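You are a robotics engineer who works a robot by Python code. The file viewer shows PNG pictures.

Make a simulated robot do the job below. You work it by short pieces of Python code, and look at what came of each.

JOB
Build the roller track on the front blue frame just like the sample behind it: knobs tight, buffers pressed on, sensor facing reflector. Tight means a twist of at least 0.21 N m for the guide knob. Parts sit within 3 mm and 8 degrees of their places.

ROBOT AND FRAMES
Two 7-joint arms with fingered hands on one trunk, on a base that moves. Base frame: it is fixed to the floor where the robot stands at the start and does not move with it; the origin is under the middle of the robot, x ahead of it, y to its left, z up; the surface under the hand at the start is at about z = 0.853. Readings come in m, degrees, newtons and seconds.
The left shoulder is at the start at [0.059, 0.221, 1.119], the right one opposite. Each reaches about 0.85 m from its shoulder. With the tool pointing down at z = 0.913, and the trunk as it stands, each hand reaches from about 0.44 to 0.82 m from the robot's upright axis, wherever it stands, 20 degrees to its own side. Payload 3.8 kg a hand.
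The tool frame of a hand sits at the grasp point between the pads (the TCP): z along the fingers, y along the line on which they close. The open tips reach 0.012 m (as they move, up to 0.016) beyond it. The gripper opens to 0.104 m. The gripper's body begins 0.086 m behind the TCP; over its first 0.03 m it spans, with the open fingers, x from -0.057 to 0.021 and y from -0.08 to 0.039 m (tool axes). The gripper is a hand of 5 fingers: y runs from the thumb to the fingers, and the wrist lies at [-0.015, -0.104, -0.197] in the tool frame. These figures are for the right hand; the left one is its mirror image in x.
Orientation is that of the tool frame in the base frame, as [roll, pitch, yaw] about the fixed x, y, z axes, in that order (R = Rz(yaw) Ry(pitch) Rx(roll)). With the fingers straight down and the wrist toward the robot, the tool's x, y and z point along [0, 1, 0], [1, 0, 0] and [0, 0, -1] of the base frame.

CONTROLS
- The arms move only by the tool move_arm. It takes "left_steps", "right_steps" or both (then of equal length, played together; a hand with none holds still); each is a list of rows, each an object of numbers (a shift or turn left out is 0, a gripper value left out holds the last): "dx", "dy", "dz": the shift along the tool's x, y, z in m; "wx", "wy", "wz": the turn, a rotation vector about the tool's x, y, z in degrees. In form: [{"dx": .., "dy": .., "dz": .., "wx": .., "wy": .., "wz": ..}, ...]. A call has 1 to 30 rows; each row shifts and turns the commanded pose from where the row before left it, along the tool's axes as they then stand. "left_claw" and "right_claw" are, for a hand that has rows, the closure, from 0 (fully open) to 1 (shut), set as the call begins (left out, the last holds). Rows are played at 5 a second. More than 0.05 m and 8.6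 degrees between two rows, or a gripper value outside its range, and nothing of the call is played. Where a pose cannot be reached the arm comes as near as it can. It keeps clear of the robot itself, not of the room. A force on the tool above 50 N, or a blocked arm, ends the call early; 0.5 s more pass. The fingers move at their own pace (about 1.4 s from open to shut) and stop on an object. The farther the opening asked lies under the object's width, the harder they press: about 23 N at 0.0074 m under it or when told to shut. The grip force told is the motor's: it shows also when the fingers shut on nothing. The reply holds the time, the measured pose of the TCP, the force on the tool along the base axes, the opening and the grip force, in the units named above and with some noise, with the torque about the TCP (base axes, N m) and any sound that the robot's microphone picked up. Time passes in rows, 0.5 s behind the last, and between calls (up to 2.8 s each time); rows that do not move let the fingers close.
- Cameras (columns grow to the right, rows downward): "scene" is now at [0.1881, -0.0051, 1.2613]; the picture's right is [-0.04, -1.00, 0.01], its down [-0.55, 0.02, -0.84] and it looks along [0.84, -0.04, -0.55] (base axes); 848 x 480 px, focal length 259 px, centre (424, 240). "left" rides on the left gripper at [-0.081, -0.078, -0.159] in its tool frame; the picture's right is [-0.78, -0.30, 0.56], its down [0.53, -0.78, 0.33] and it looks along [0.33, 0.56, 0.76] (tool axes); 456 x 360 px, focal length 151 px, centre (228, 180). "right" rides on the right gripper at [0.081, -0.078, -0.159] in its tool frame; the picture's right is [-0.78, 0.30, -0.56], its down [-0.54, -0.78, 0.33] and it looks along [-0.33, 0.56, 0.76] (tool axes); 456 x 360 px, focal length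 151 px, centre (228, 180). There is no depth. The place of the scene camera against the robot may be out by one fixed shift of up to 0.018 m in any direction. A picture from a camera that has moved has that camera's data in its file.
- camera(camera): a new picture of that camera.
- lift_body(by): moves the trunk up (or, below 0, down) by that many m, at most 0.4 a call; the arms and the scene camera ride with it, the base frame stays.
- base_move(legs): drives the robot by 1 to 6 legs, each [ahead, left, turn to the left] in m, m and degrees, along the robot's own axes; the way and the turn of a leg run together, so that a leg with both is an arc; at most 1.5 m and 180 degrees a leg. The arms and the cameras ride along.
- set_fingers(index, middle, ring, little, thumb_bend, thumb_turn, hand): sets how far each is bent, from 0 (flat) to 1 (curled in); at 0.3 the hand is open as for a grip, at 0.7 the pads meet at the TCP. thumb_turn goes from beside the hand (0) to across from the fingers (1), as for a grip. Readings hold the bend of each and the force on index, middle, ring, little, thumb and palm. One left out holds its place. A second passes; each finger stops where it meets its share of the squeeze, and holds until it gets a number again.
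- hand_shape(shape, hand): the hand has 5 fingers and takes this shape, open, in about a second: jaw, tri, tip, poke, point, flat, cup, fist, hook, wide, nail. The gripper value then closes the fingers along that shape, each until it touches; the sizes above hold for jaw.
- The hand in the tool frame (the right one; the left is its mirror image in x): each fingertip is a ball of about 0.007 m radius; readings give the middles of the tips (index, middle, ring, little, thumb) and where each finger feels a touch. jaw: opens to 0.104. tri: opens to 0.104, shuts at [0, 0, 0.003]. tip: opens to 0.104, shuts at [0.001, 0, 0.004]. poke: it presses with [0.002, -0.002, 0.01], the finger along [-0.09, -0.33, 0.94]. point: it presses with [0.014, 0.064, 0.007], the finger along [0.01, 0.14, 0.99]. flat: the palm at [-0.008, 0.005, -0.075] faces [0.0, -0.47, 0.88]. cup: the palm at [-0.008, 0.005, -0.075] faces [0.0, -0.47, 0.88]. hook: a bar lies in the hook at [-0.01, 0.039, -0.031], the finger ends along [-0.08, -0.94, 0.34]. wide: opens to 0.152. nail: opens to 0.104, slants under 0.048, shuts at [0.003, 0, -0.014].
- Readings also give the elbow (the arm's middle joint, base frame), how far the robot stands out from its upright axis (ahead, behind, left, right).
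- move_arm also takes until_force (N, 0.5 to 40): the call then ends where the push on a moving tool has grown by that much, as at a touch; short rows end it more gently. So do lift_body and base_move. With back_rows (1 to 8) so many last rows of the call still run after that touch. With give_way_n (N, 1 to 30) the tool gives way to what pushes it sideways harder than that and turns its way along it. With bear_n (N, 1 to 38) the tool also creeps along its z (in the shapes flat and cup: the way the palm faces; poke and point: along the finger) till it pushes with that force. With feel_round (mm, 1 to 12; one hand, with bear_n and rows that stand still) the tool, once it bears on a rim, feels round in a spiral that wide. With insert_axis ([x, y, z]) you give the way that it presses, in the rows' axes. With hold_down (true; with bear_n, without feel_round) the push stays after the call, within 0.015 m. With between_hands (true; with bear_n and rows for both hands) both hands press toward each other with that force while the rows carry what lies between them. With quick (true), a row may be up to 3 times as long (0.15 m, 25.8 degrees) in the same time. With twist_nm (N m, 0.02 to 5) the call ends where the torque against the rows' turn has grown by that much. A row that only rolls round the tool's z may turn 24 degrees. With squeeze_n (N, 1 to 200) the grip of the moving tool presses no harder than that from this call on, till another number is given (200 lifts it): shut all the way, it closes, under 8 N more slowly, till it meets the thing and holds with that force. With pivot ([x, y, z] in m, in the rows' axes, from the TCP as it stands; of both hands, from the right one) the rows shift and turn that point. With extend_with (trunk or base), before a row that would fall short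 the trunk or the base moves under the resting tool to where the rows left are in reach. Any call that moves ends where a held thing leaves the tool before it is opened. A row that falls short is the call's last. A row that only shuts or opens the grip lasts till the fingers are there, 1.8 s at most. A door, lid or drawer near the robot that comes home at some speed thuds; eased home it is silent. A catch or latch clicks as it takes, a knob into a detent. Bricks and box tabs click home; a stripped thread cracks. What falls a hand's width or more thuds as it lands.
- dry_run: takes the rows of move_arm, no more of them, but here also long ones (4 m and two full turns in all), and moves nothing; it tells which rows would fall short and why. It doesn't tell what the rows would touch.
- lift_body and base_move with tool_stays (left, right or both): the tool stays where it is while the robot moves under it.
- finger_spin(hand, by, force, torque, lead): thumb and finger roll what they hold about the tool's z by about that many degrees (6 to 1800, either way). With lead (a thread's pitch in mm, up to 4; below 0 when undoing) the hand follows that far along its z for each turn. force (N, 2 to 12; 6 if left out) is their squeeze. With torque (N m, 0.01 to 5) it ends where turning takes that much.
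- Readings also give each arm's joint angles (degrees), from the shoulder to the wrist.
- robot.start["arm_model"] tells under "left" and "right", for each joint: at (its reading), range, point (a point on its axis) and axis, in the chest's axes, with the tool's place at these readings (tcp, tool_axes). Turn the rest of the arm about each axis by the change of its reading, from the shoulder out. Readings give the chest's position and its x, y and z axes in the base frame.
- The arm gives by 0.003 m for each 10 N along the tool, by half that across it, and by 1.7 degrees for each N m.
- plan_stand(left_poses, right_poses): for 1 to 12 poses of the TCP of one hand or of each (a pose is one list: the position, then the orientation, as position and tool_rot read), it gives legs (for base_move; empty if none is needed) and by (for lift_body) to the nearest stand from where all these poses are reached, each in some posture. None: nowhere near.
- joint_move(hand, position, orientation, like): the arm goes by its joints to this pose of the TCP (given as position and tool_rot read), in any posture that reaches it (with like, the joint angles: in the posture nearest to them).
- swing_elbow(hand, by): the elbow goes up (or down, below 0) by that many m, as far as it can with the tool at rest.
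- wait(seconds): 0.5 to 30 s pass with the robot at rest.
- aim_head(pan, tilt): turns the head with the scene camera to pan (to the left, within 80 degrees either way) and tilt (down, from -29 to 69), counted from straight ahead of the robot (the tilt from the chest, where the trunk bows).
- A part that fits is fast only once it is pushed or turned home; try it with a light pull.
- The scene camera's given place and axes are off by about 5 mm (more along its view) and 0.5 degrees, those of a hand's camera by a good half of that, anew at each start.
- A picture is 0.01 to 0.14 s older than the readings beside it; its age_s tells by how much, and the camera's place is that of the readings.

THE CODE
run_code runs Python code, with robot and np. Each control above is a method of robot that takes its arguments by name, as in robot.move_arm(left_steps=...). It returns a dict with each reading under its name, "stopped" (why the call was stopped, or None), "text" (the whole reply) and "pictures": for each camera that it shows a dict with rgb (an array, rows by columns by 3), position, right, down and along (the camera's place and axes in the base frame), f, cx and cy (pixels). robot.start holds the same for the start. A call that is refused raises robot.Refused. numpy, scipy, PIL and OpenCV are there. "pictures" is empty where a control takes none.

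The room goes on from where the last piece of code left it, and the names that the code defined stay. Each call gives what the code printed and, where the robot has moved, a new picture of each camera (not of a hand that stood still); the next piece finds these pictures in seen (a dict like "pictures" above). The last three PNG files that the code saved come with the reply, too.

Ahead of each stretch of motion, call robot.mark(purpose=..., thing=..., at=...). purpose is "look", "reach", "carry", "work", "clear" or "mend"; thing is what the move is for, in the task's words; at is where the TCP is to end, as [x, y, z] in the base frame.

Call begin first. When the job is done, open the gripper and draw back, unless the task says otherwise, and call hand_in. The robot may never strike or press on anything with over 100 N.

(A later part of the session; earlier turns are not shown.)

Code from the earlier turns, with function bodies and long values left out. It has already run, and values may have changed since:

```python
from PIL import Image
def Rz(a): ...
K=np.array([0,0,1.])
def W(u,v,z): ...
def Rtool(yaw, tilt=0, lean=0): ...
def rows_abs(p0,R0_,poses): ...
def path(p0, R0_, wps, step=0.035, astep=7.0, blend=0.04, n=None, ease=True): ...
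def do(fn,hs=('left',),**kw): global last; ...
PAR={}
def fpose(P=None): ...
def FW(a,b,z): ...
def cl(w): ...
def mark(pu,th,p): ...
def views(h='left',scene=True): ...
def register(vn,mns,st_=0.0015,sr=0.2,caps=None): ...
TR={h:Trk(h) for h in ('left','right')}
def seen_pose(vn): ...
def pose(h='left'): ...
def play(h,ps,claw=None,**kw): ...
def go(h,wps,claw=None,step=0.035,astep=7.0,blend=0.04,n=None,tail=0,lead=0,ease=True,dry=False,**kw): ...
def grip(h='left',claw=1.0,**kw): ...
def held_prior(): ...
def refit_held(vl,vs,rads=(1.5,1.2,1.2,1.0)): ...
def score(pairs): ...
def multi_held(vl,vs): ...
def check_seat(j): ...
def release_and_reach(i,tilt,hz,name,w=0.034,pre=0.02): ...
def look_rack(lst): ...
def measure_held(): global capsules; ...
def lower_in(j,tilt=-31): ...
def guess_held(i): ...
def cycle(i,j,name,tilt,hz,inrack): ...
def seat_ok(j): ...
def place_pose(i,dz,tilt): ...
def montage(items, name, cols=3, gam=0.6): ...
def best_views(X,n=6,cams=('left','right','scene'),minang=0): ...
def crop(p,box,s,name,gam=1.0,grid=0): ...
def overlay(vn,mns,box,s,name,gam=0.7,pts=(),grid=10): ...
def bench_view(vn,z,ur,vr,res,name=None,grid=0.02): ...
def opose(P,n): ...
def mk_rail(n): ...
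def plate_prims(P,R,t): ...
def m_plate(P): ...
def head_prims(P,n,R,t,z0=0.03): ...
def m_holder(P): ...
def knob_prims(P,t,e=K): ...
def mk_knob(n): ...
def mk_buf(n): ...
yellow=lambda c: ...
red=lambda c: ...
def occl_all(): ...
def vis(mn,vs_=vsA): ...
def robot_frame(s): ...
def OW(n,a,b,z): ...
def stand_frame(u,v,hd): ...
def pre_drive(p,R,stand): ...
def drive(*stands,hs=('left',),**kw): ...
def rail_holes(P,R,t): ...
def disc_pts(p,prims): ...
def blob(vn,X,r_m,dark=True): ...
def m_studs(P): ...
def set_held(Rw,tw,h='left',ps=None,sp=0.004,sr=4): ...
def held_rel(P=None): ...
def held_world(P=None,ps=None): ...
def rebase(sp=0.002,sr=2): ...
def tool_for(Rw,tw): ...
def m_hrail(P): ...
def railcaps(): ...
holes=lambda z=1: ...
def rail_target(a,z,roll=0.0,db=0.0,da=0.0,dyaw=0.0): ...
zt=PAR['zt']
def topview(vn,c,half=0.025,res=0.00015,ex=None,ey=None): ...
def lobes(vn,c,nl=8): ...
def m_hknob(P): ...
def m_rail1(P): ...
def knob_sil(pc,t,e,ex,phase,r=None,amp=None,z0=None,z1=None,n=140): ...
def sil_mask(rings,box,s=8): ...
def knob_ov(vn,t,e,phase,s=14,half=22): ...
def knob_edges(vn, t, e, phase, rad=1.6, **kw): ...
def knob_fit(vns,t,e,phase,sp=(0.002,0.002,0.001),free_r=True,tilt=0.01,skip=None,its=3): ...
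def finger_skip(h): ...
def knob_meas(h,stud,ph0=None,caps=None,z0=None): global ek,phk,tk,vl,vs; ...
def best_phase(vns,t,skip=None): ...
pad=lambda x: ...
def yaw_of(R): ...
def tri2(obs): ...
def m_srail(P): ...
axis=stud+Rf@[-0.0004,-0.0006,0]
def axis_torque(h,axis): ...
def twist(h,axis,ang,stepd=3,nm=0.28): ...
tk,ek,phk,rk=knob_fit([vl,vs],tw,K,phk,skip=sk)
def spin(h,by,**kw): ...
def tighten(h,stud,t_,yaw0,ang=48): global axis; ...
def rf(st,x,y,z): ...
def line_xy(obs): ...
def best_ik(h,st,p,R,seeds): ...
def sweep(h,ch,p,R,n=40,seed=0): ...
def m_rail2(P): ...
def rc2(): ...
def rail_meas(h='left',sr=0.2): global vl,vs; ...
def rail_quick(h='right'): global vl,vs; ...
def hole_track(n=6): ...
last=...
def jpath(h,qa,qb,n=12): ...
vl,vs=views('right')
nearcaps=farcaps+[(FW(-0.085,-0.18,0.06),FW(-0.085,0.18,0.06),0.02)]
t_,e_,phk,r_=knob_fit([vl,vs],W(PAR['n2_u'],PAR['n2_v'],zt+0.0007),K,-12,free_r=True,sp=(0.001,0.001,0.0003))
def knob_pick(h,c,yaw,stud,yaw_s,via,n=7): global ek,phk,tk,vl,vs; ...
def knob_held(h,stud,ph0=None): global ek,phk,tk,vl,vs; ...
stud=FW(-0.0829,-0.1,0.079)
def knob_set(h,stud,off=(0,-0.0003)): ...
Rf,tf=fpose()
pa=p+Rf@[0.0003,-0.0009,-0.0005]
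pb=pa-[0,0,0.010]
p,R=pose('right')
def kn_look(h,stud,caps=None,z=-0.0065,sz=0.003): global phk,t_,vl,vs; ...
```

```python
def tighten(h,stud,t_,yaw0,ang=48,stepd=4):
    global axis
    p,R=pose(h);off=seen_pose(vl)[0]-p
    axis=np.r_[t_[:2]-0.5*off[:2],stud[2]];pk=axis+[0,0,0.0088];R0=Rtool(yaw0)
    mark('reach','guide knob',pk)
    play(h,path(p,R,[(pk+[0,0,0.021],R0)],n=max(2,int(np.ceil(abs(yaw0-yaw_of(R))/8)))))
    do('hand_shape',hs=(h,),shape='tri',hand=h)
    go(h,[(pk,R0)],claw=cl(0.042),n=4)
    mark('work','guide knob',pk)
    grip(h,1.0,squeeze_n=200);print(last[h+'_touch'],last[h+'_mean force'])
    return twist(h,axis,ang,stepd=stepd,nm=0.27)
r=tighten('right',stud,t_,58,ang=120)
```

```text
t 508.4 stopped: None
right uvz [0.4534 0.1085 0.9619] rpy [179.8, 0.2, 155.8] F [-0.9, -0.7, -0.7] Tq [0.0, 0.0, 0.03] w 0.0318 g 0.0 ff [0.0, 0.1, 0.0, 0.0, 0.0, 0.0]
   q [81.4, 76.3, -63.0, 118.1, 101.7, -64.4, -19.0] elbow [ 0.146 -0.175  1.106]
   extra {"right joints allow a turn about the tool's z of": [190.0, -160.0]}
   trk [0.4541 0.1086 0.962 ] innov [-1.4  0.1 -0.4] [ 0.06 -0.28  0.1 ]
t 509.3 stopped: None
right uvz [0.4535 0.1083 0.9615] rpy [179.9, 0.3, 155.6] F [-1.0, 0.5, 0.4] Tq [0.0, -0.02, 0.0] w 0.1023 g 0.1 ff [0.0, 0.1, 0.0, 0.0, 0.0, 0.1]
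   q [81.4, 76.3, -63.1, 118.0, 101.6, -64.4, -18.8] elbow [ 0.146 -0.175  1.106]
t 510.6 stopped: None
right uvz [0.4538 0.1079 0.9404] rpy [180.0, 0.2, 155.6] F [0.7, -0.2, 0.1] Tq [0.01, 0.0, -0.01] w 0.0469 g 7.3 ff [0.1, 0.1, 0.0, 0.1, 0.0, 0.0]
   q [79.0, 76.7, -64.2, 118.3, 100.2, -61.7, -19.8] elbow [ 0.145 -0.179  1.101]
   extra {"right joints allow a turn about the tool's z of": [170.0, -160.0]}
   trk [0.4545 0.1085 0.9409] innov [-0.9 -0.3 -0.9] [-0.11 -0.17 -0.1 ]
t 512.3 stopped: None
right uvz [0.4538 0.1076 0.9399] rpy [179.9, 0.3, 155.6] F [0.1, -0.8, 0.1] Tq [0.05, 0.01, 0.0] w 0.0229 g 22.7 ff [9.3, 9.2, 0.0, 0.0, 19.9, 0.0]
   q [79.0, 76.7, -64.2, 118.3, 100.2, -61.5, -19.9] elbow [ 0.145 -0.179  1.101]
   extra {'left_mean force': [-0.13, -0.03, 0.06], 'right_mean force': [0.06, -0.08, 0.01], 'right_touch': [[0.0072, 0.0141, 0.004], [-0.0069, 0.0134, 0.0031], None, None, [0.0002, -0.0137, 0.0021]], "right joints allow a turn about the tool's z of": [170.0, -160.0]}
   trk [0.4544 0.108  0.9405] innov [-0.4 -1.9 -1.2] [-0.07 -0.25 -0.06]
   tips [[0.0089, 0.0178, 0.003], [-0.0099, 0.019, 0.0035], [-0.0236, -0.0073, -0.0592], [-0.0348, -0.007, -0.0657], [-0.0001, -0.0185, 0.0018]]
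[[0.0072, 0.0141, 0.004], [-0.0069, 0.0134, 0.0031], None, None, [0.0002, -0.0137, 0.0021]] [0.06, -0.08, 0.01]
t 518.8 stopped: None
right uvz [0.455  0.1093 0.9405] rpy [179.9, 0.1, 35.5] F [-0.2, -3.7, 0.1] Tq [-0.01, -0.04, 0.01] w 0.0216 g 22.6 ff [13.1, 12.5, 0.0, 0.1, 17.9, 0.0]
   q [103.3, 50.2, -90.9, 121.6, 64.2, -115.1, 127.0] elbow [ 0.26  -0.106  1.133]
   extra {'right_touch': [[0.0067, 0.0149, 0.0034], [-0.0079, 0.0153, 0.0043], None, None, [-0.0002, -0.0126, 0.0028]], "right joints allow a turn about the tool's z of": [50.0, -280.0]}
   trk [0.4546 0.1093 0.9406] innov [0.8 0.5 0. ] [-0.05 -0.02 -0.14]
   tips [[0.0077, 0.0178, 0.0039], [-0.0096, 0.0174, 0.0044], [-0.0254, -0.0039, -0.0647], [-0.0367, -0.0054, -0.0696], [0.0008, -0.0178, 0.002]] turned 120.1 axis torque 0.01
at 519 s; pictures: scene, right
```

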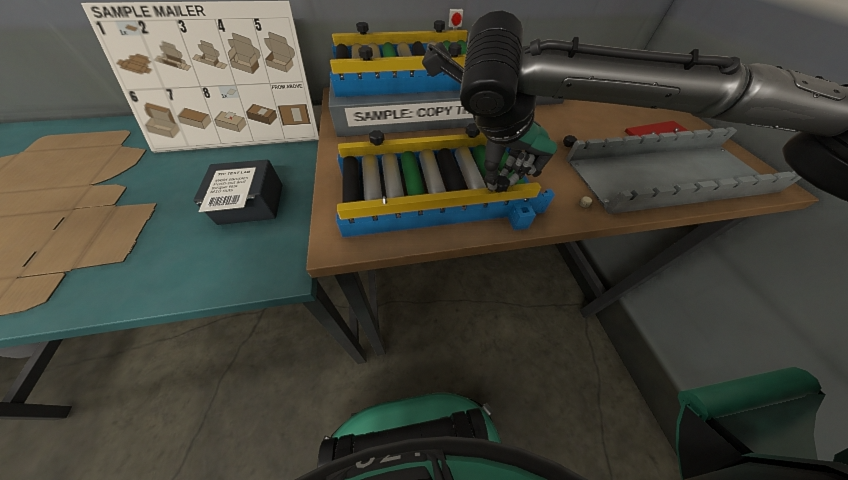

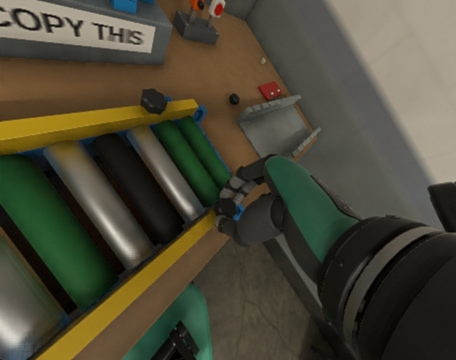

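```python
def regrip(h,yaw0,dz=0.0):
    p,R=pose(h);d=(yaw0-yaw_of(R))%360;n=int(np.ceil(d/16))
    ps=[(p,R)]*2+[(p,Rz(d*(i+1)/n)@R) for i in range(n)]
    play(h,ps,cl(0.044))
    grip(h,1.0);print(last[h+'_touch'],last[h+'_mean force'])
regrip('right',70)
r=twist('right',axis,116,stepd=4,nm=0.27)
```

```text
t 522.3 stopped: None
right uvz [0.4544 0.112  0.9422] rpy [179.9, 0.2, 167.7] F [-0.1, 0.0, -0.7] Tq [-0.02, 0.0, -0.02] w 0.045 g 0.1 ff [0.0, 0.0, 0.1, 0.1, 0.0, 0.0]
   q [102.9, 74.6, -90.4, 113.1, 112.7, -60.8, -36.6] elbow [ 0.158 -0.175  1.126]
   extra {"right joints allow a turn about the tool's z of": [180.0, -150.0]}
   trk [0.4546 0.1098 0.9409] innov [0.2 2.2 1.6] [-0.   -0.11  0.  ]
t 523.8 stopped: None
right uvz [0.454  0.1116 0.942 ] rpy [180.0, 0.2, 167.5] F [0.6, 0.7, -0.4] Tq [0.01, -0.01, 0.01] w 0.0224 g 16.0 ff [4.5, 5.4, 0.0, 0.1, 9.4, 0.0]
   q [102.8, 74.6, -90.4, 113.2, 112.5, -60.8, -36.4] elbow [ 0.158 -0.175  1.126]
   extra {'left_mean force': [0.07, -0.18, 0.2], 'right_mean force': [-0.04, 0.4, 0.1], 'right_touch': [[0.0059, 0.0099, 0.0046], [-0.0076, 0.0094, 0.0043], None, None, [0.0, -0.0186, 0.0033]], "right joints allow a turn about the tool's z of": [180.0, -150.0]}
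   trk [0.4545 0.1101 0.941 ] innov [-0.5  1.4  0.5] [-0.09 -0.05 -0.2 ]
   tips [[0.0092, 0.0139, 0.0042], [-0.0081, 0.0152, 0.0042], [-0.0246, -0.007, -0.057], [-0.0359, -0.0075, -0.0622], [0.0009, -0.0224, 0.0029]]
[[0.0059, 0.0099, 0.0046], [-0.0076, 0.0094, 0.0043], None, None, [0.0, -0.0186, 0.0033]] [-0.04, 0.4, 0.1]
t 532.2 stopped: stopped in row 28 (right hand): the torque grew by the amount asked; the commanded pose is now the measured one
right uvz [0.4568 0.1059 0.9432] rpy [179.9, -0.2, 63.7] F [2.6, -0.4, 0.6] Tq [0.02, -0.04, 0.26] w 0.0159 g 23.2 ff [12.4, 15.7, 0.0, 0.1, 21.7, 0.1]
   q [106.7, 61.7, -93.5, 130.6, 57.6, -97.5, 100.6] elbow [ 0.217 -0.143  1.138]
   extra {'right_touch': [[0.0072, 0.0086, 0.0037], [-0.0039, 0.0113, 0.0045], None, None, [0.0012, -0.0182, 0.0031]], "right joints allow a turn about the tool's z of": [80.0, -250.0], 'stopped in row 28 (right hand)': 'the torque grew by the amount asked; the commanded pose is now the measured one'}
   trk [0.4568 0.1078 0.9413] innov [ 1.5 -2.2  1. ] [ 0.26 -0.22  0.05]
   tips [[0.0079, 0.0132, 0.0034], [-0.0043, 0.0151, 0.0037], [-0.025, -0.0039, -0.0648], [-0.037, -0.0064, -0.0709], [0.0029, -0.0214, 0.003]] turned 103.8 axis torque 0.265
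at 532 s; pictures: scene, right
```

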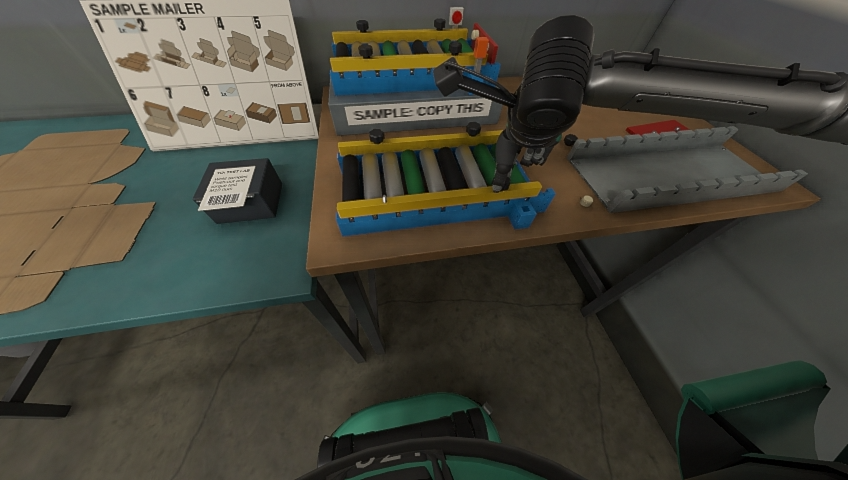

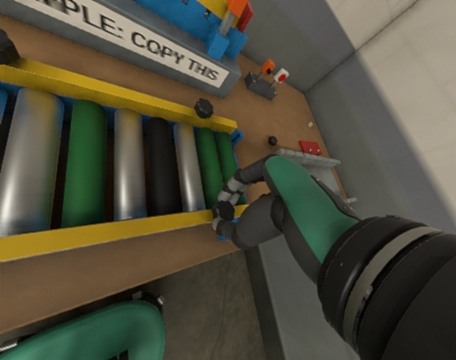

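```python
p,R=pose('right')
Rk=Rtool(-56);ck=W(PAR['n3_u'],PAR['n3_v'],zt+0.075)
wps=[(p+[0,0,0.035],R),(W(0.56,-0.04,p[2]+0.03),Rtool(-48)),(ck,Rk)]
ps=[(p,R)]*2+path(p,R,wps,step=0.045,astep=7.5,blend=0.03)
t=robot.dry_run(right_steps=rows_abs(p,R,ps+[(ck-[0,0,0.06],Rk)]))['text'];print(len(ps),t)
if 'every row' in t:
    mark('clear','guide knob',p+[0,0,0.035])
    play('right',ps,cl(0.046))
    mark('reach','guide knob',W(PAR['n3_u'],PAR['n3_v'],zt+0.0155))
    do('hand_shape',hs=('right',),shape='tip',hand='right')
    TR['right'].meas()
    vl,vs=views('right');register(vs,['frameR'],caps=nearcaps)
    c=stud+Rf@[-0.0002,-0.0007,-0.0065]
    t1,_,ph1,_=knob_fit([vs],c,K,best_phase([vs],c),sp=(0.0002,0.0003,0.003));print('knob 3',(Rf.T@(t1-stud)*1000).round(1))
    t_,e_,phk,r_=knob_fit([vl,vs],W(PAR['n3_u'],PAR['n3_v'],zt+0.0007),K,-4.8,free_r=True,sp=(0.002,0.002,0.0003))
    Image.fromarray(np.hstack([knob_ov(vs,t1,K,ph1),knob_ov(vl,t_,K,phk),knob_ov(vs,t_,K,phk)])).save('a.png')
```

```text
13 every row is in reach
right fingertips at the last pose, as now bent (base frame): [[0.688, -0.082, 0.865], [0.68, -0.093, 0.865], [0.652, -0.093, 0.934], [0.641, -0.099, 0.94], [0.661, -0.06, 0.866]]
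t 536.2 stopped: None
right uvz [ 0.6572 -0.1704  0.9268] rpy [-179.6, -0.1, 41.4] F [-0.4, -0.8, -1.1] Tq [-0.02, 0.06, -0.07] w 0.047 g 0.0 ff [0.0, 0.0, 0.1, 0.1, 0.0, 0.1]
   q [102.5, 51.4, -93.3, 59.3, 58.4, -74.6, 69.0] elbow [ 0.258 -0.111  1.126]
   extra {"right joints allow a turn about the tool's z of": [30.0, -80.0]}
   trk [ 0.6561 -0.1693  0.9276] innov [-0.9 -2.8 -1.4] [ 0.39  0.14 -0.3 ]
t 537.1 stopped: None
right uvz [ 0.6572 -0.1702  0.927 ] rpy [-179.8, -0.2, 41.3] F [0.4, -0.2, 0.5] Tq [-0.04, 0.01, 0.01] w 0.0925 g 0.0 ff [0.1, 0.0, 0.1, 0.1, 0.0, 0.1]
   q [102.5, 51.5, -93.4, 59.6, 58.2, -74.5, 69.2] elbow [ 0.259 -0.109  1.126]
S86/frameR n316 0.13;
vS86_tx -0.0005(0.0008), vS86_rx -0.0138(0.1010), vS86_ty 0.0005(0.0011), vS86_ry -0.0057(0.1155), vS86_tz -0.0002(0.0009), vS86_rz 0.1021(0.0783)
knob fit d(mm) [ 0.05  0.34 -0.15] sd [0.21 0.29 0.37] phase 15.8 r 0.0145 tilt [-0. -0.] {'S86': 65}
knob 3 [-0.1 -0.4 -6.7]
knob fit d(mm) [ 0.72 -1.04  0.03] sd [0.33 0.34 0.26] phase -6.3 r 0.0139 tilt [-0.  0.] {'R86': 57, 'S86': 41}
at 538 s; pictures: scene, right, a.png
```

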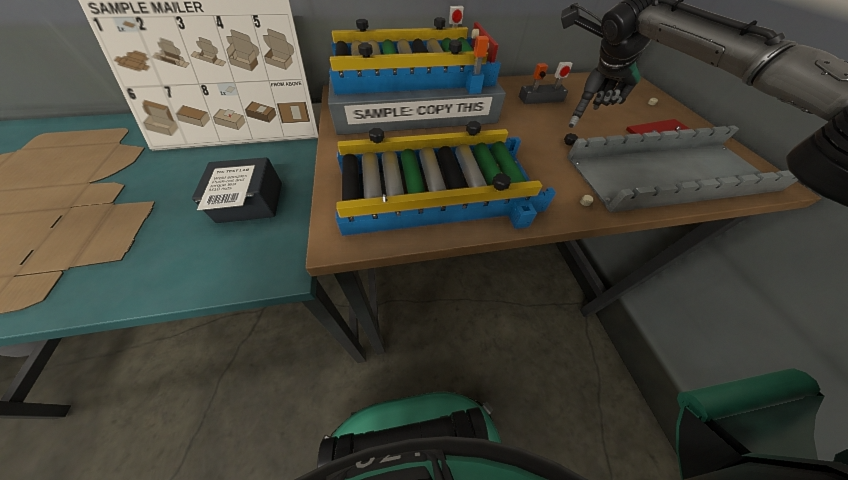

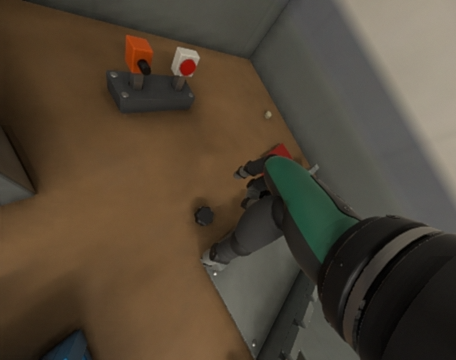

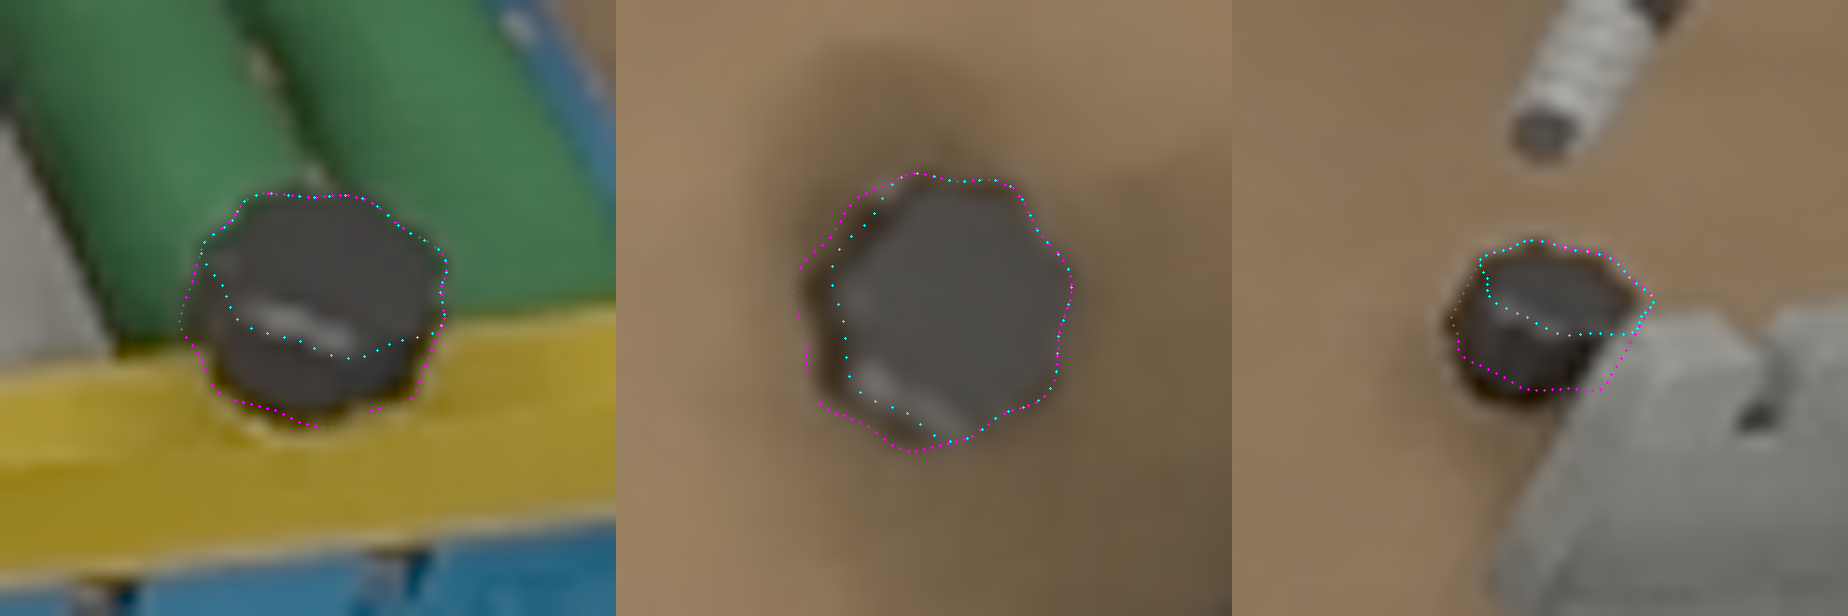

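```python
stud=FW(-0.0829,0.1,0.079)
knob_pick('right',0.5*(t_+W(PAR['n3_u'],PAR['n3_v'],zt)),-57,stud,40,[(W(0.60,-0.06,zt+0.125),Rtool(-28)),(W(0.475,0.25,zt+0.13),Rtool(38))],n=6)
zk=pose('right')[0][2]-zt-0.0150+0.0007-0.079
for vv in ([vl],[vs]):
    t2,e2,ph2,r2=knob_fit(vv,np.r_[tk[:2],stud[2]+zk],K,phk,skip=finger_skip('right'),sp=(0.002,0.002,0.0002));print('   ',vv,(Rf.T@(t2-stud)*1000).round(1))
```

```text
t 541.2 stopped: None
right uvz [ 0.6574 -0.1671  0.8691] rpy [-179.7, -0.2, 40.8] F [0.8, 0.3, 0.6] Tq [-0.01, -0.02, 0.02] w 0.0437 g 0.0 ff [0.0, 0.0, 0.0, 0.0, 0.0, 0.0]
   q [97.4, 50.1, -95.9, 58.2, 57.5, -69.0, 73.8] elbow [ 0.262 -0.104  1.11 ]
   extra {"right joints allow a turn about the tool's z of": [30.0, -80.0]}
   trk [ 0.6575 -0.1678  0.8687] innov [0.6 1.7 0.6] [ 0.36 -0.    0.1 ]
t 542.7 stopped: None
right uvz [ 0.6575 -0.1669  0.8691] rpy [-179.7, -0.2, 40.8] F [-0.8, 1.0, -0.1] Tq [-0.04, 0.01, 0.02] w 0.0227 g 12.0 ff [11.6, 0.0, 0.0, 0.0, 11.7, 0.0]
   q [97.4, 50.1, -95.9, 58.2, 57.5, -69.0, 73.8] elbow [ 0.262 -0.104  1.11 ]
   extra {'left_mean force': [0.1, -0.12, 0.17], 'right_mean force': [-0.07, -0.04, 0.1], 'right_touch': [[0.001, 0.0133, 0.004], None, None, None, [0.0008, -0.0159, 0.0032]], "right joints allow a turn about the tool's z of": [30.0, -80.0]}
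   trk [ 0.6576 -0.1674  0.8688] innov [0.4 1.3 0.5] [0.29 0.01 0.04]
   tips [[0.0019, 0.0181, 0.0038], [-0.0082, -0.0031, -0.0515], [-0.0252, -0.0068, -0.0594], [-0.036, -0.0062, -0.0664], [0.0003, -0.0206, 0.0029]]
[[0.001, 0.0133, 0.004], None, None, None, [0.0008, -0.0159, 0.0032]]
20 every row is in reach
right fingertips at the last pose, as now bent (base frame): [[0.417, 0.381, 0.952], [0.409, 0.36, 1.008], [0.419, 0.345, 1.016], [0.428, 0.338, 1.022], [0.392, 0.352, 0.953]]
t 547.1 stopped: None
right uvz [0.4504 0.3071 0.9541] rpy [179.9, 0.1, 137.9] F [0.5, 0.3, 0.1] Tq [-0.01, 0.01, 0.05] w 0.0226 g 11.7 ff [11.8, 0.0, 0.0, 0.1, 11.8, 0.1]
   q [105.4, 44.6, -90.3, 121.7, 71.1, -62.3, 42.9] elbow [ 0.278 -0.085  1.146]
   extra {'right_touch': [[0.0008, 0.0144, 0.0036], None, None, None, [-0.0005, -0.0157, 0.0031]], "right joints allow a turn about the tool's z of": [140.0, -190.0]}
   trk [0.4513 0.3081 0.9544] innov [-2.  -2.6 -1.6] [-0.01 -0.14  0.2 ]
R87/frameR n144 0.07;
vR87_tx 0.0001(0.0012), vR87_rx 0.0641(0.2098), vR87_ty 0.0009(0.0014), vR87_ry -0.0320(0.2401), vR87_tz 0.0003(0.0013), vR87_rz 0.1311(0.1130)
S87/frameR n315 0.12;
vS87_tx -0.0004(0.0009), vS87_rx -0.0223(0.1015), vS87_ty 0.0004(0.0010), vS87_ry -0.0082(0.1151), vS87_tz -0.0003(0.0009), vS87_rz 0.1032(0.0787)
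knob fit d(mm) [ 0.01 -1.61 -1.95] sd [0.82 0.17 1.01] phase -10.2 r 0.0143 tilt [-0. -0.] {'R87': 66, 'S87': 45}
knob-stud [-1.3 -3.   6.1] tracker [-1.3 -1.4  8.1]
knob fit d(mm) [-0.97 -0.02 -0.01] sd [0.25 0.16 0.2 ] phase -10.8 r 0.014 tilt [-0.  0.] {'R87': 65}
    ['R87'] [-2.3 -3.   7.7]
knob fit d(mm) [-1.99 -0.07 -0.01] sd [0.39 0.36 0.2 ] phase -11.4 r 0.0146 tilt [ 0. -0.] {'S87': 45}
    ['S87'] [-3.3 -3.1  7.7]
at 547 s; pictures: scene, right, a.png
```

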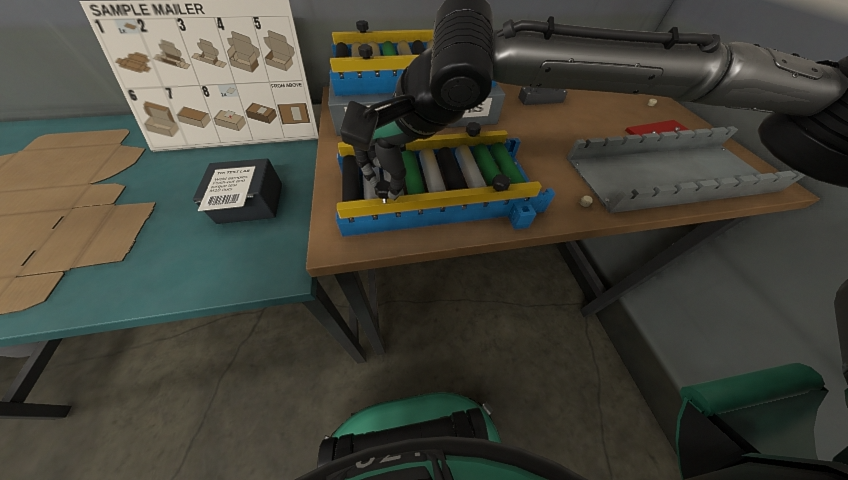

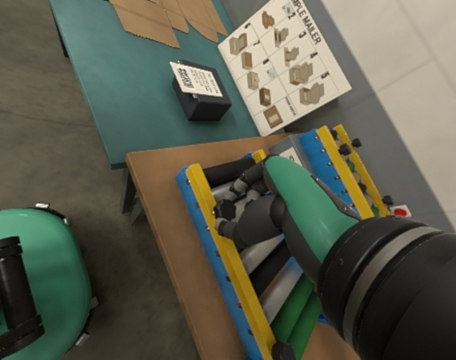

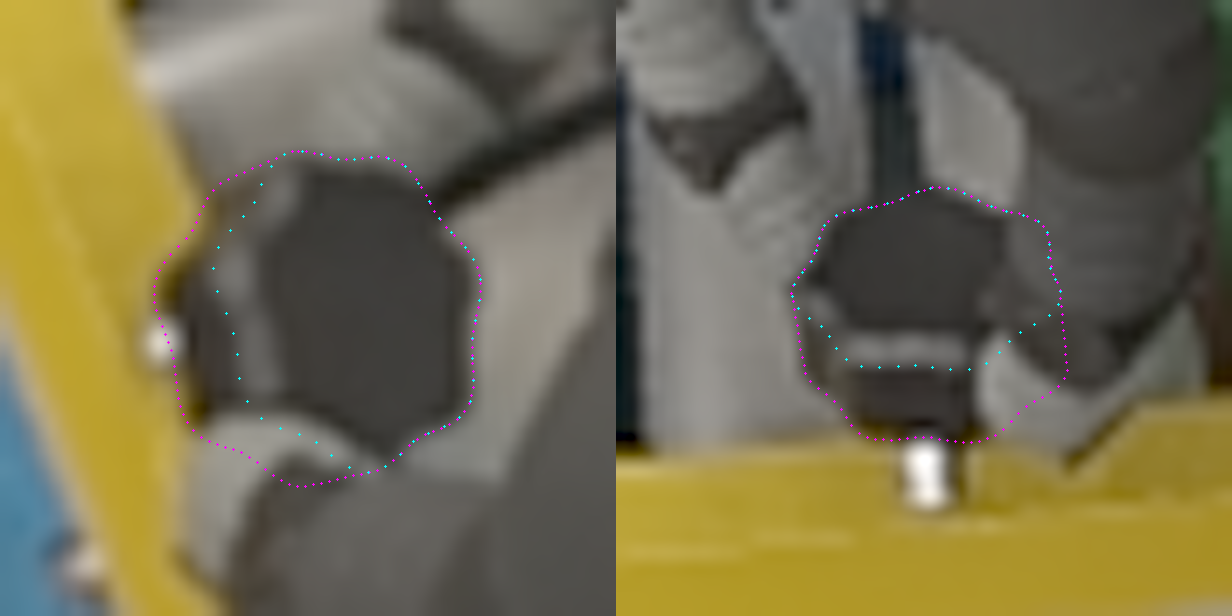

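```python
p,R=pose('right')
pa=p+Rf@[0.0022,0.0023,-0.002];pb=pa-[0,0,0.0105]
r=play('right',path(p,R,[(pa,R)],n=2)+path(pa,R,[(pb,R)],n=8,ease=False),until_force=3.5)
print(last['right_fingertips'])
set_held(np.eye(3),pose('right')[0]+R@[0,-0.001,0.0147],'right',sp=0.001,sr=2)
knob_held('right',stud,phk)
zk=pose('right')[0][2]-zt-0.0154+0.0007-0.079
for vv in ([vl],[vs]):
    t2,e2,ph2,r2=knob_fit(vv,np.r_[tk[:2],stud[2]+zk],K,phk,skip=finger_skip('right'),sp=(0.002,0.002,0.0002));print('   ',vv,(Rf.T@(t2-stud)*1000).round(1))
```

```text
t 549.0 stopped: stopped in row 7 (right hand): the force on the tool changed by as much as was asked; the commanded pose now lies on the row's line, as far along as the tool got
right uvz [0.4526 0.312  0.9497] rpy [179.9, 0.2, 137.9] F [0.3, 0.5, 1.1] Tq [-0.01, -0.01, 0.0] w 0.0228 g 12.0 ff [12.1, 0.1, 0.0, 0.0, 12.0, 0.0]
   q [105.0, 43.8, -90.4, 121.2, 70.3, -62.2, 43.3] elbow [ 0.281 -0.083  1.139]
   extra {'right_touch': [[0.0007, 0.014, 0.0049], None, None, None, [0.0007, -0.0161, 0.0025]], "right joints allow a turn about the tool's z of": [140.0, -190.0], 'stopped in row 7 (right hand)': "the force on the tool changed by as much as was asked; the commanded pose now lies on the row's line, as far along as the tool got"}
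   trk [0.4533 0.3108 0.9494] innov [-0.3  0.8 -0.4] [-0.06 -0.17  0.11]
[[0.0012, 0.0179, 0.0037], [-0.0082, -0.0025, -0.0594], [-0.025, -0.0038, -0.0663], [-0.0371, -0.0055, -0.0699], [0.001, -0.021, 0.0032]]
R88/frameR n140 0.07;
vR88_tx -0.0006(0.0013), vR88_rx 0.1047(0.2291), vR88_ty 0.0012(0.0014), vR88_ry 0.0486(0.2422), vR88_tz 0.0001(0.0019), vR88_rz 0.1272(0.1178)
S88/frameR n310 0.12;
vS88_tx -0.0004(0.0009), vS88_rx -0.0152(0.1014), vS88_ty 0.0005(0.0010), vS88_ry -0.0069(0.1157), vS88_tz -0.0003(0.0009), vS88_rz 0.1098(0.0789)
knob fit d(mm) [-0.28  1.    0.73] sd [0.68 0.15 0.86] phase -10.6 r 0.0142 tilt [-0. -0.] {'R88': 68, 'S88': 45}
knob-stud [-0.3  1.6  3. ] tracker [-0.   0.6  2.3]
knob fit d(mm) [ 0.4  -0.07  0.  ] sd [0.24 0.16 0.2 ] phase -10.5 r 0.0142 tilt [-0. -0.] {'R88': 68}
    ['R88'] [0.1 1.5 2.3]
knob fit d(mm) [ 0.94 -0.61  0.01] sd [0.39 0.43 0.2 ] phase -11.3 r 0.0149 tilt [ 0. -0.] {'S88': 46}
    ['S88'] [0.6 1.  2.3]
at 549 s; pictures: scene, right, a.png
```

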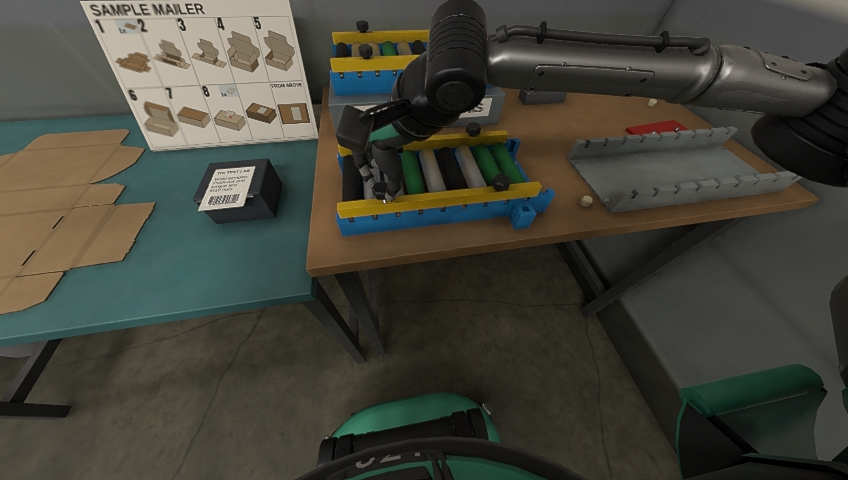

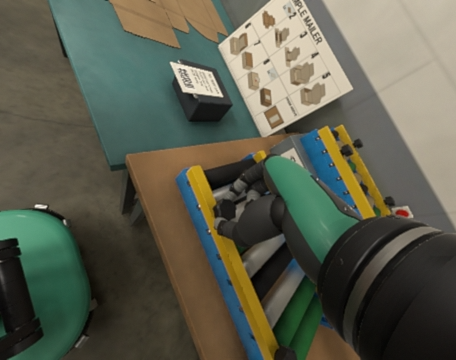

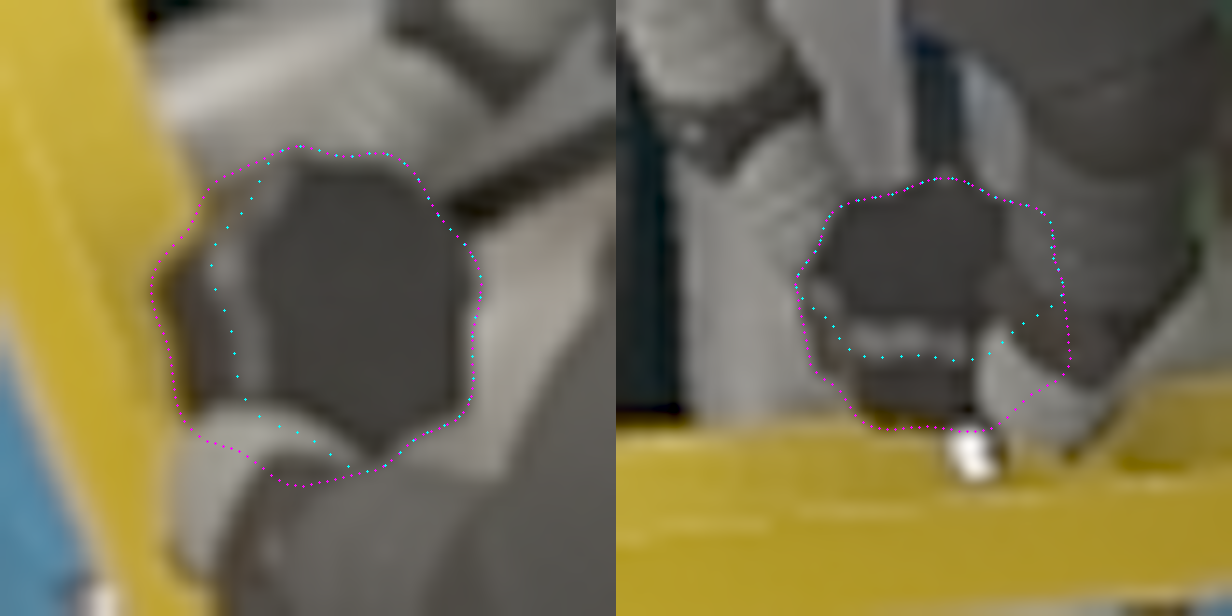

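```python
def knob_off(h,stud,gh):
    knob_held(h,stud,phk);zk=pose(h)[0][2]-zt-gh+0.0007-0.079;o=[]
    for vv in ([vl],[vs]):
        t2,e2,ph2,r2=knob_fit(vv,np.r_[tk[:2],stud[2]+zk],K,phk,skip=finger_skip(h),sp=(0.002,0.002,0.0002));o.append(Rf.T@(t2-stud));print('   ',vv,(o[-1]*1000).round(1))
    return 0.7*o[0]+0.3*o[1]
p,R=pose('right')
play('right',path(p,R,[(p+Rf@[-0.0002,-0.0018,0.0010],R)],n=2))
o=knob_off('right',stud,0.0154)
d=np.array([-0.0002,-0.0007,0])-o*[1,1,0];print(d)
if np.linalg.norm(d)<0.0015:
    p,R=pose('right');pa=p+Rf@(0.7*d)-[0,0,0.0008];pb=pa-[0,0,0.008]
    r=play('right',[(pa,R)]+path(pa,R,[(pb,R)],n=6,ease=False),until_force=3.5)
    o=knob_off('right',stud,0.0154)
```

```text
t 549.7 stopped: None
right uvz [0.4541 0.3093 0.9505] rpy [179.9, 0.1, 137.9] F [0.3, -0.3, -0.5] Tq [0.02, 0.0, 0.0] w 0.0228 g 12.2 ff [11.8, 0.1, 0.0, 0.1, 11.9, 0.1]
   q [105.0, 44.2, -90.3, 121.3, 70.6, -62.2, 42.9] elbow [ 0.282 -0.082  1.14 ]
   extra {'right_touch': [[0.0009, 0.0142, 0.0036], None, None, None, [0.0015, -0.0162, 0.0024]], "right joints allow a turn about the tool's z of": [140.0, -190.0]}
   trk [0.4533 0.3091 0.9503] innov [ 0.6  0.3 -0.1] [ 0.04 -0.07  0.1 ]
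R89/frameR n142 0.07;
vR89_tx 0.0000(0.0013), vR89_rx 0.0574(0.2291), vR89_ty 0.0007(0.0013), vR89_ry -0.0183(0.2418), vR89_tz 0.0003(0.0019), vR89_rz 0.0894(0.1173)
S89/frameR n310 0.12;
vS89_tx -0.0005(0.0009), vS89_rx -0.0183(0.1020), vS89_ty 0.0006(0.0011), vS89_ry -0.0008(0.1159), vS89_tz -0.0002(0.0009), vS89_rz 0.1038(0.0795)
knob fit d(mm) [-0.19  0.76  0.5 ] sd [0.64 0.15 0.8 ] phase -12.4 r 0.0142 tilt [-0. -0.] {'R89': 69, 'S89': 46}
knob-stud [-0.2 -0.3  3.8] tracker [-0.1 -1.1  3.3]
knob fit d(mm) [ 0.29 -0.06 -0.  ] sd [0.24 0.16 0.2 ] phase -11.6 r 0.0142 tilt [-0.  0.] {'R89': 68}
    ['R89'] [ 0.  -0.4  3.3]
knob fit d(mm) [ 0.53 -0.25  0.01] sd [0.41 0.37 0.2 ] phase -14.1 r 0.0146 tilt [ 0. -0.] {'S89': 45}
    ['S89'] [ 0.3 -0.6  3.3]
[-0.0003 -0.0003  0.    ]
t 551.4 stopped: None
right uvz [0.4535 0.3099 0.9444] rpy [179.8, 0.1, 137.9] F [1.7, 1.0, 1.7] Tq [0.01, -0.02, -0.03] w 0.0229 g 11.8 ff [12.9, 0.1, 0.0, 0.1, 11.8, 0.0]
   q [104.2, 44.3, -90.7, 121.6, 69.3, -61.7, 43.4] elbow [ 0.282 -0.08   1.136]
   extra {'right_touch': [[0.0004, 0.0133, 0.0049], None, None, None, [-0.0004, -0.0163, 0.0035]], "right joints allow a turn about the tool's z of": [140.0, -190.0]}
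   trk [0.4532 0.309  0.9423] innov [0.3 0.4 2.3] [ 0.1  -0.14  0.1 ]
R90/frameR n142 0.08;
vR90_tx -0.0003(0.0013), vR90_rx 0.0455(0.2309), vR90_ty 0.0009(0.0014), vR90_ry 0.0112(0.2438), vR90_tz 0.0001(0.0019), vR90_rz 0.1676(0.1198)
S90/frameR n297 0.12;
vS90_tx -0.0003(0.0009), vS90_rx -0.0196(0.1015), vS90_ty 0.0004(0.0011), vS90_ry 0.0060(0.1193), vS90_tz -0.0003(0.0009), vS90_rz 0.1057(0.0800)
knob fit d(mm) [-0.11  0.31  2.07] sd [0.84 0.16 1.09] phase -12.6 r 0.0142 tilt [-0. -0.] {'R90': 67, 'S90': 44}
knob-stud [-0.3 -0.8 -2.7] tracker [-0.2 -1.1 -4.8]
knob fit d(mm) [ 1.33 -0.18  0.01] sd [0.24 0.16 0.2 ] phase -11.6 r 0.0143 tilt [-0. -0.] {'R90': 66}
    ['R90'] [ 1.  -1.  -4.8]
knob fit d(mm) [ 2.17 -0.47  0.02] sd [0.43 0.41 0.2 ] phase -16.1 r 0.0149 tilt [ 0. -0.] {'S90': 43}
    ['S90'] [ 1.9 -1.3 -4.8]
at 551 s; pictures: scene, right, a.png
```

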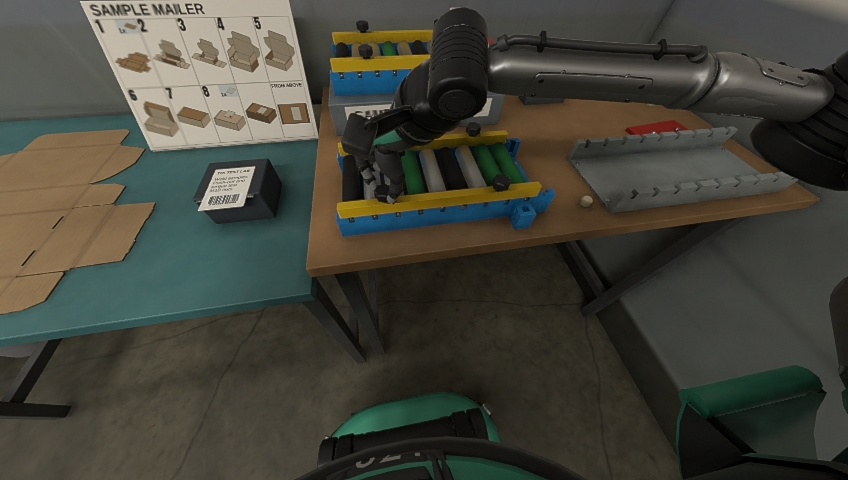

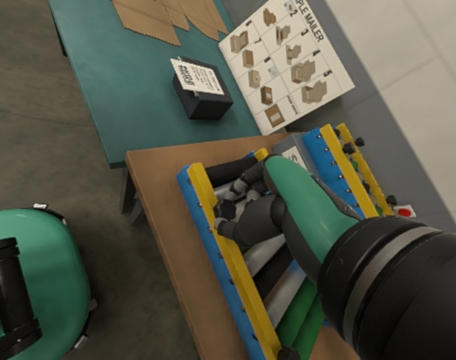

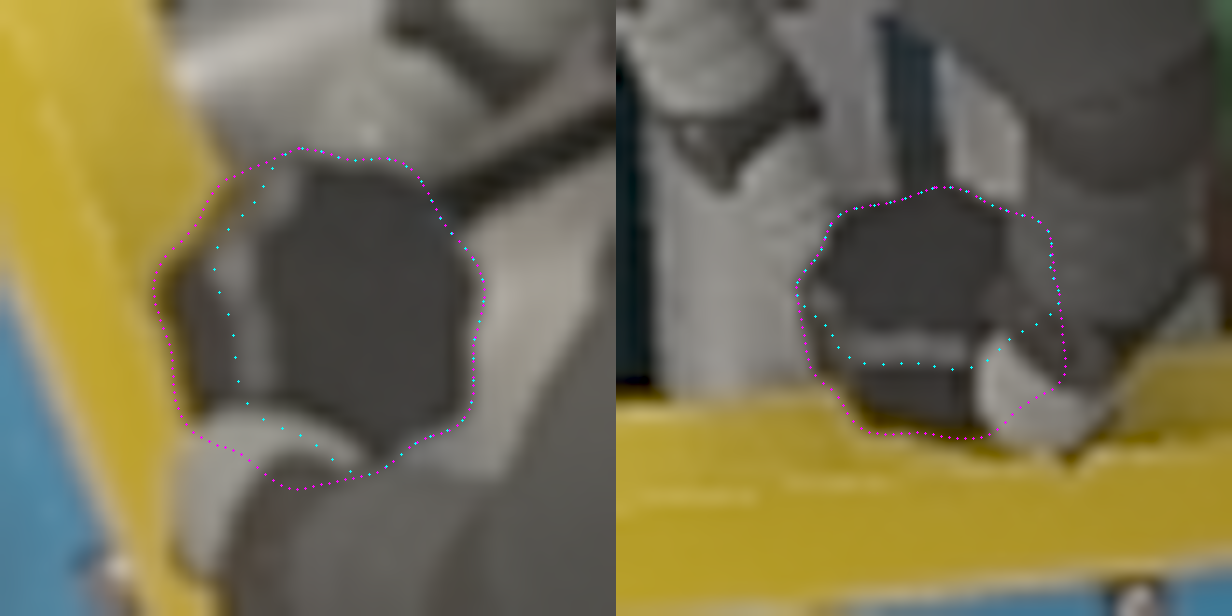

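```python
p,R=pose('right');mark('work','guide knob',p-[0,0,0.0045])
spin('right',1110,lead=1.15,force=6)
kn_look('right',stud)
if (Rf.T@(t_-stud))[2]<-0.005:
    r=tighten('right',stud,t_,72,ang=100)
```

```text
t 604.8 stopped: it turns too hard, or the strokes slip, at about 0.13 N m
right uvz [0.4536 0.3091 0.9385] rpy [179.9, 0.1, 137.9] F [0.4, 0.6, -0.2] Tq [-0.01, 0.01, -0.01] w 0.0295 g 0.1 ff [0.0, 0.0, 0.0, 0.0, 0.0, 0.0]
   q [103.8, 44.3, -91.0, 121.6, 68.7, -61.4, 43.5] elbow [ 0.281 -0.08   1.137]
   extra {'fingers rolled': 1106.0, 'strokes': 27}
['clock: 604.8', 'fingers rolled: 1106.0', 'strokes: 27', 'stopped: it turns too hard, or the strokes slip, at about 0.13 N m']
[[0.0086, 0.0213, 0.004], [-0.0082, -0.0035, -0.0506], [-0.0247, -0.0049, -0.0585], [-0.0366, -0.0063, -0.0651], [-0.0081, -0.0236, 0.0034]]
[0.453  0.3088 0.9385] 40.1
R91/frameR n143 0.06;
vR91_tx 0.0002(0.0013), vR91_rx 0.0874(0.2301), vR91_ty 0.0013(0.0013), vR91_ry -0.0520(0.2448), vR91_tz 0.0005(0.0018), vR91_rz 0.1645(0.1197)
S91/frameR n290 0.11;
vS91_tx -0.0004(0.0009), vS91_rx -0.0121(0.1021), vS91_ty 0.0005(0.0011), vS91_ry 0.0118(0.1193), vS91_tz -0.0001(0.0009), vS91_rz 0.1072(0.0829)
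knob fit d(mm) [-0.03 -0.29 -0.01] sd [0.2  0.13 0.31] phase 42.4 r 0.0142 tilt [ 0. -0.] {'R91': 76, 'S91': 60}
knob [-0.2 -1.  -6.5] phase 42.4
t 606.1 stopped: None
right uvz [0.4518 0.3082 0.9622] rpy [179.8, 0.1, 169.7] F [0.1, -0.5, 0.3] Tq [-0.02, 0.01, 0.02] w 0.0322 g 0.1 ff [0.0, 0.1, 0.1, 0.0, 0.0, 0.1]
   q [101.6, 44.8, -85.6, 111.5, 96.9, -57.8, -5.9] elbow [ 0.279 -0.087  1.134]
   extra {"right joints allow a turn about the tool's z of": [200.0, -160.0]}
   trk [0.4526 0.3082 0.9619] innov [ 0.3  0.8 -0.5] [ 0.16 -0.16  0.  ]
t 607.0 stopped: None
right uvz [0.4518 0.3083 0.962 ] rpy [179.8, 0.0, 169.5] F [-0.8, -0.4, 1.5] Tq [-0.02, -0.03, 0.01] w 0.0972 g 0.0 ff [0.0, 0.0, 0.0, 0.0, 0.0, 0.0]
   q [101.6, 44.8, -85.6, 111.6, 96.8, -57.7, -5.8] elbow [ 0.279 -0.087  1.134]
t 608.4 stopped: None
right uvz [0.4515 0.3081 0.9413] rpy [179.8, 0.0, 169.5] F [0.2, 0.0, 0.7] Tq [-0.03, 0.01, 0.01] w 0.0484 g 5.5 ff [0.0, 0.0, 0.0, 0.1, 0.0, 0.0]
   q [99.5, 45.3, -86.7, 112.3, 94.5, -55.9, -5.8] elbow [ 0.278 -0.089  1.121]
   extra {"right joints allow a turn about the tool's z of": [170.0, -160.0]}
   trk [0.4523 0.3077 0.9412] innov [-0.7 -0.3  0.1] [ 0.19 -0.06 -0.2 ]
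t 610.8 stopped: None
right uvz [0.4525 0.3079 0.9421] rpy [179.9, 0.0, 169.5] F [-1.6, -3.1, 0.0] Tq [0.0, 0.01, 0.0] w 0.0202 g 23.2 ff [9.9, 8.9, 0.0, 0.0, 22.6, 0.1]
   q [99.5, 45.2, -86.7, 112.1, 94.5, -56.0, -5.8] elbow [ 0.278 -0.089  1.121]
   extra {'left_mean force': [-0.2, -0.13, -0.07], 'right_mean force': [-0.22, -0.65, 0.03], 'right_touch': [[0.0082, 0.013, 0.0042], [-0.0072, 0.0133, 0.0029], None, None, [0.0001, -0.014, 0.0029]], "right joints allow a turn about the tool's z of": [170.0, -160.0]}
   trk [0.4522 0.3077 0.9412] innov [-0.1 -0.1  0.2] [ 0.02 -0.   -0.13]
   tips [[0.01, 0.0163, 0.0039], [-0.0098, 0.0169, 0.0026], [-0.0253, -0.0058, -0.0646], [-0.0354, -0.0072, -0.07], [0.0018, -0.0188, 0.0025]]
[[0.0082, 0.013, 0.0042], [-0.0072, 0.0133, 0.0029], None, None, [0.0001, -0.014, 0.0029]] [-0.22, -0.65, 0.03]
t 614.3 stopped: stopped in row 10 (right hand): the torque grew by the amount asked; the commanded pose is now the measured one
right uvz [0.4532 0.3079 0.942 ] rpy [179.9, 0.0, 135.9] F [-0.9, -1.9, 0.4] Tq [-0.01, -0.01, 0.24] w 0.018 g 22.7 ff [13.2, 10.6, 0.0, 0.1, 22.9, 0.1]
   q [105.0, 44.3, -91.3, 122.2, 68.4, -62.3, 46.3] elbow [ 0.279 -0.084  1.138]
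   extra {'right_touch': [[0.0067, 0.0119, 0.004], [-0.0056, 0.0131, 0.0043], None, None, [0.0005, -0.0149, 0.0033]], "right joints allow a turn about the tool's z of": [140.0, -200.0], 'stopped in row 10 (right hand)': 'the torque grew by the amount asked; the commanded pose is now the measured one'}
   trk [0.4522 0.3081 0.9414] innov [0.1 0.6 0.5] [ 0.01 -0.01 -0.1 ]
   tips [[0.0084, 0.016, 0.0043], [-0.0075, 0.0177, 0.0044], [-0.0248, -0.0033, -0.0661], [-0.0361, -0.0046, -0.0702], [-0.0014, -0.0189, 0.0026]] turned 33.6 axis torque 0.239
at 614 s; pictures: scene, right, a.png
```

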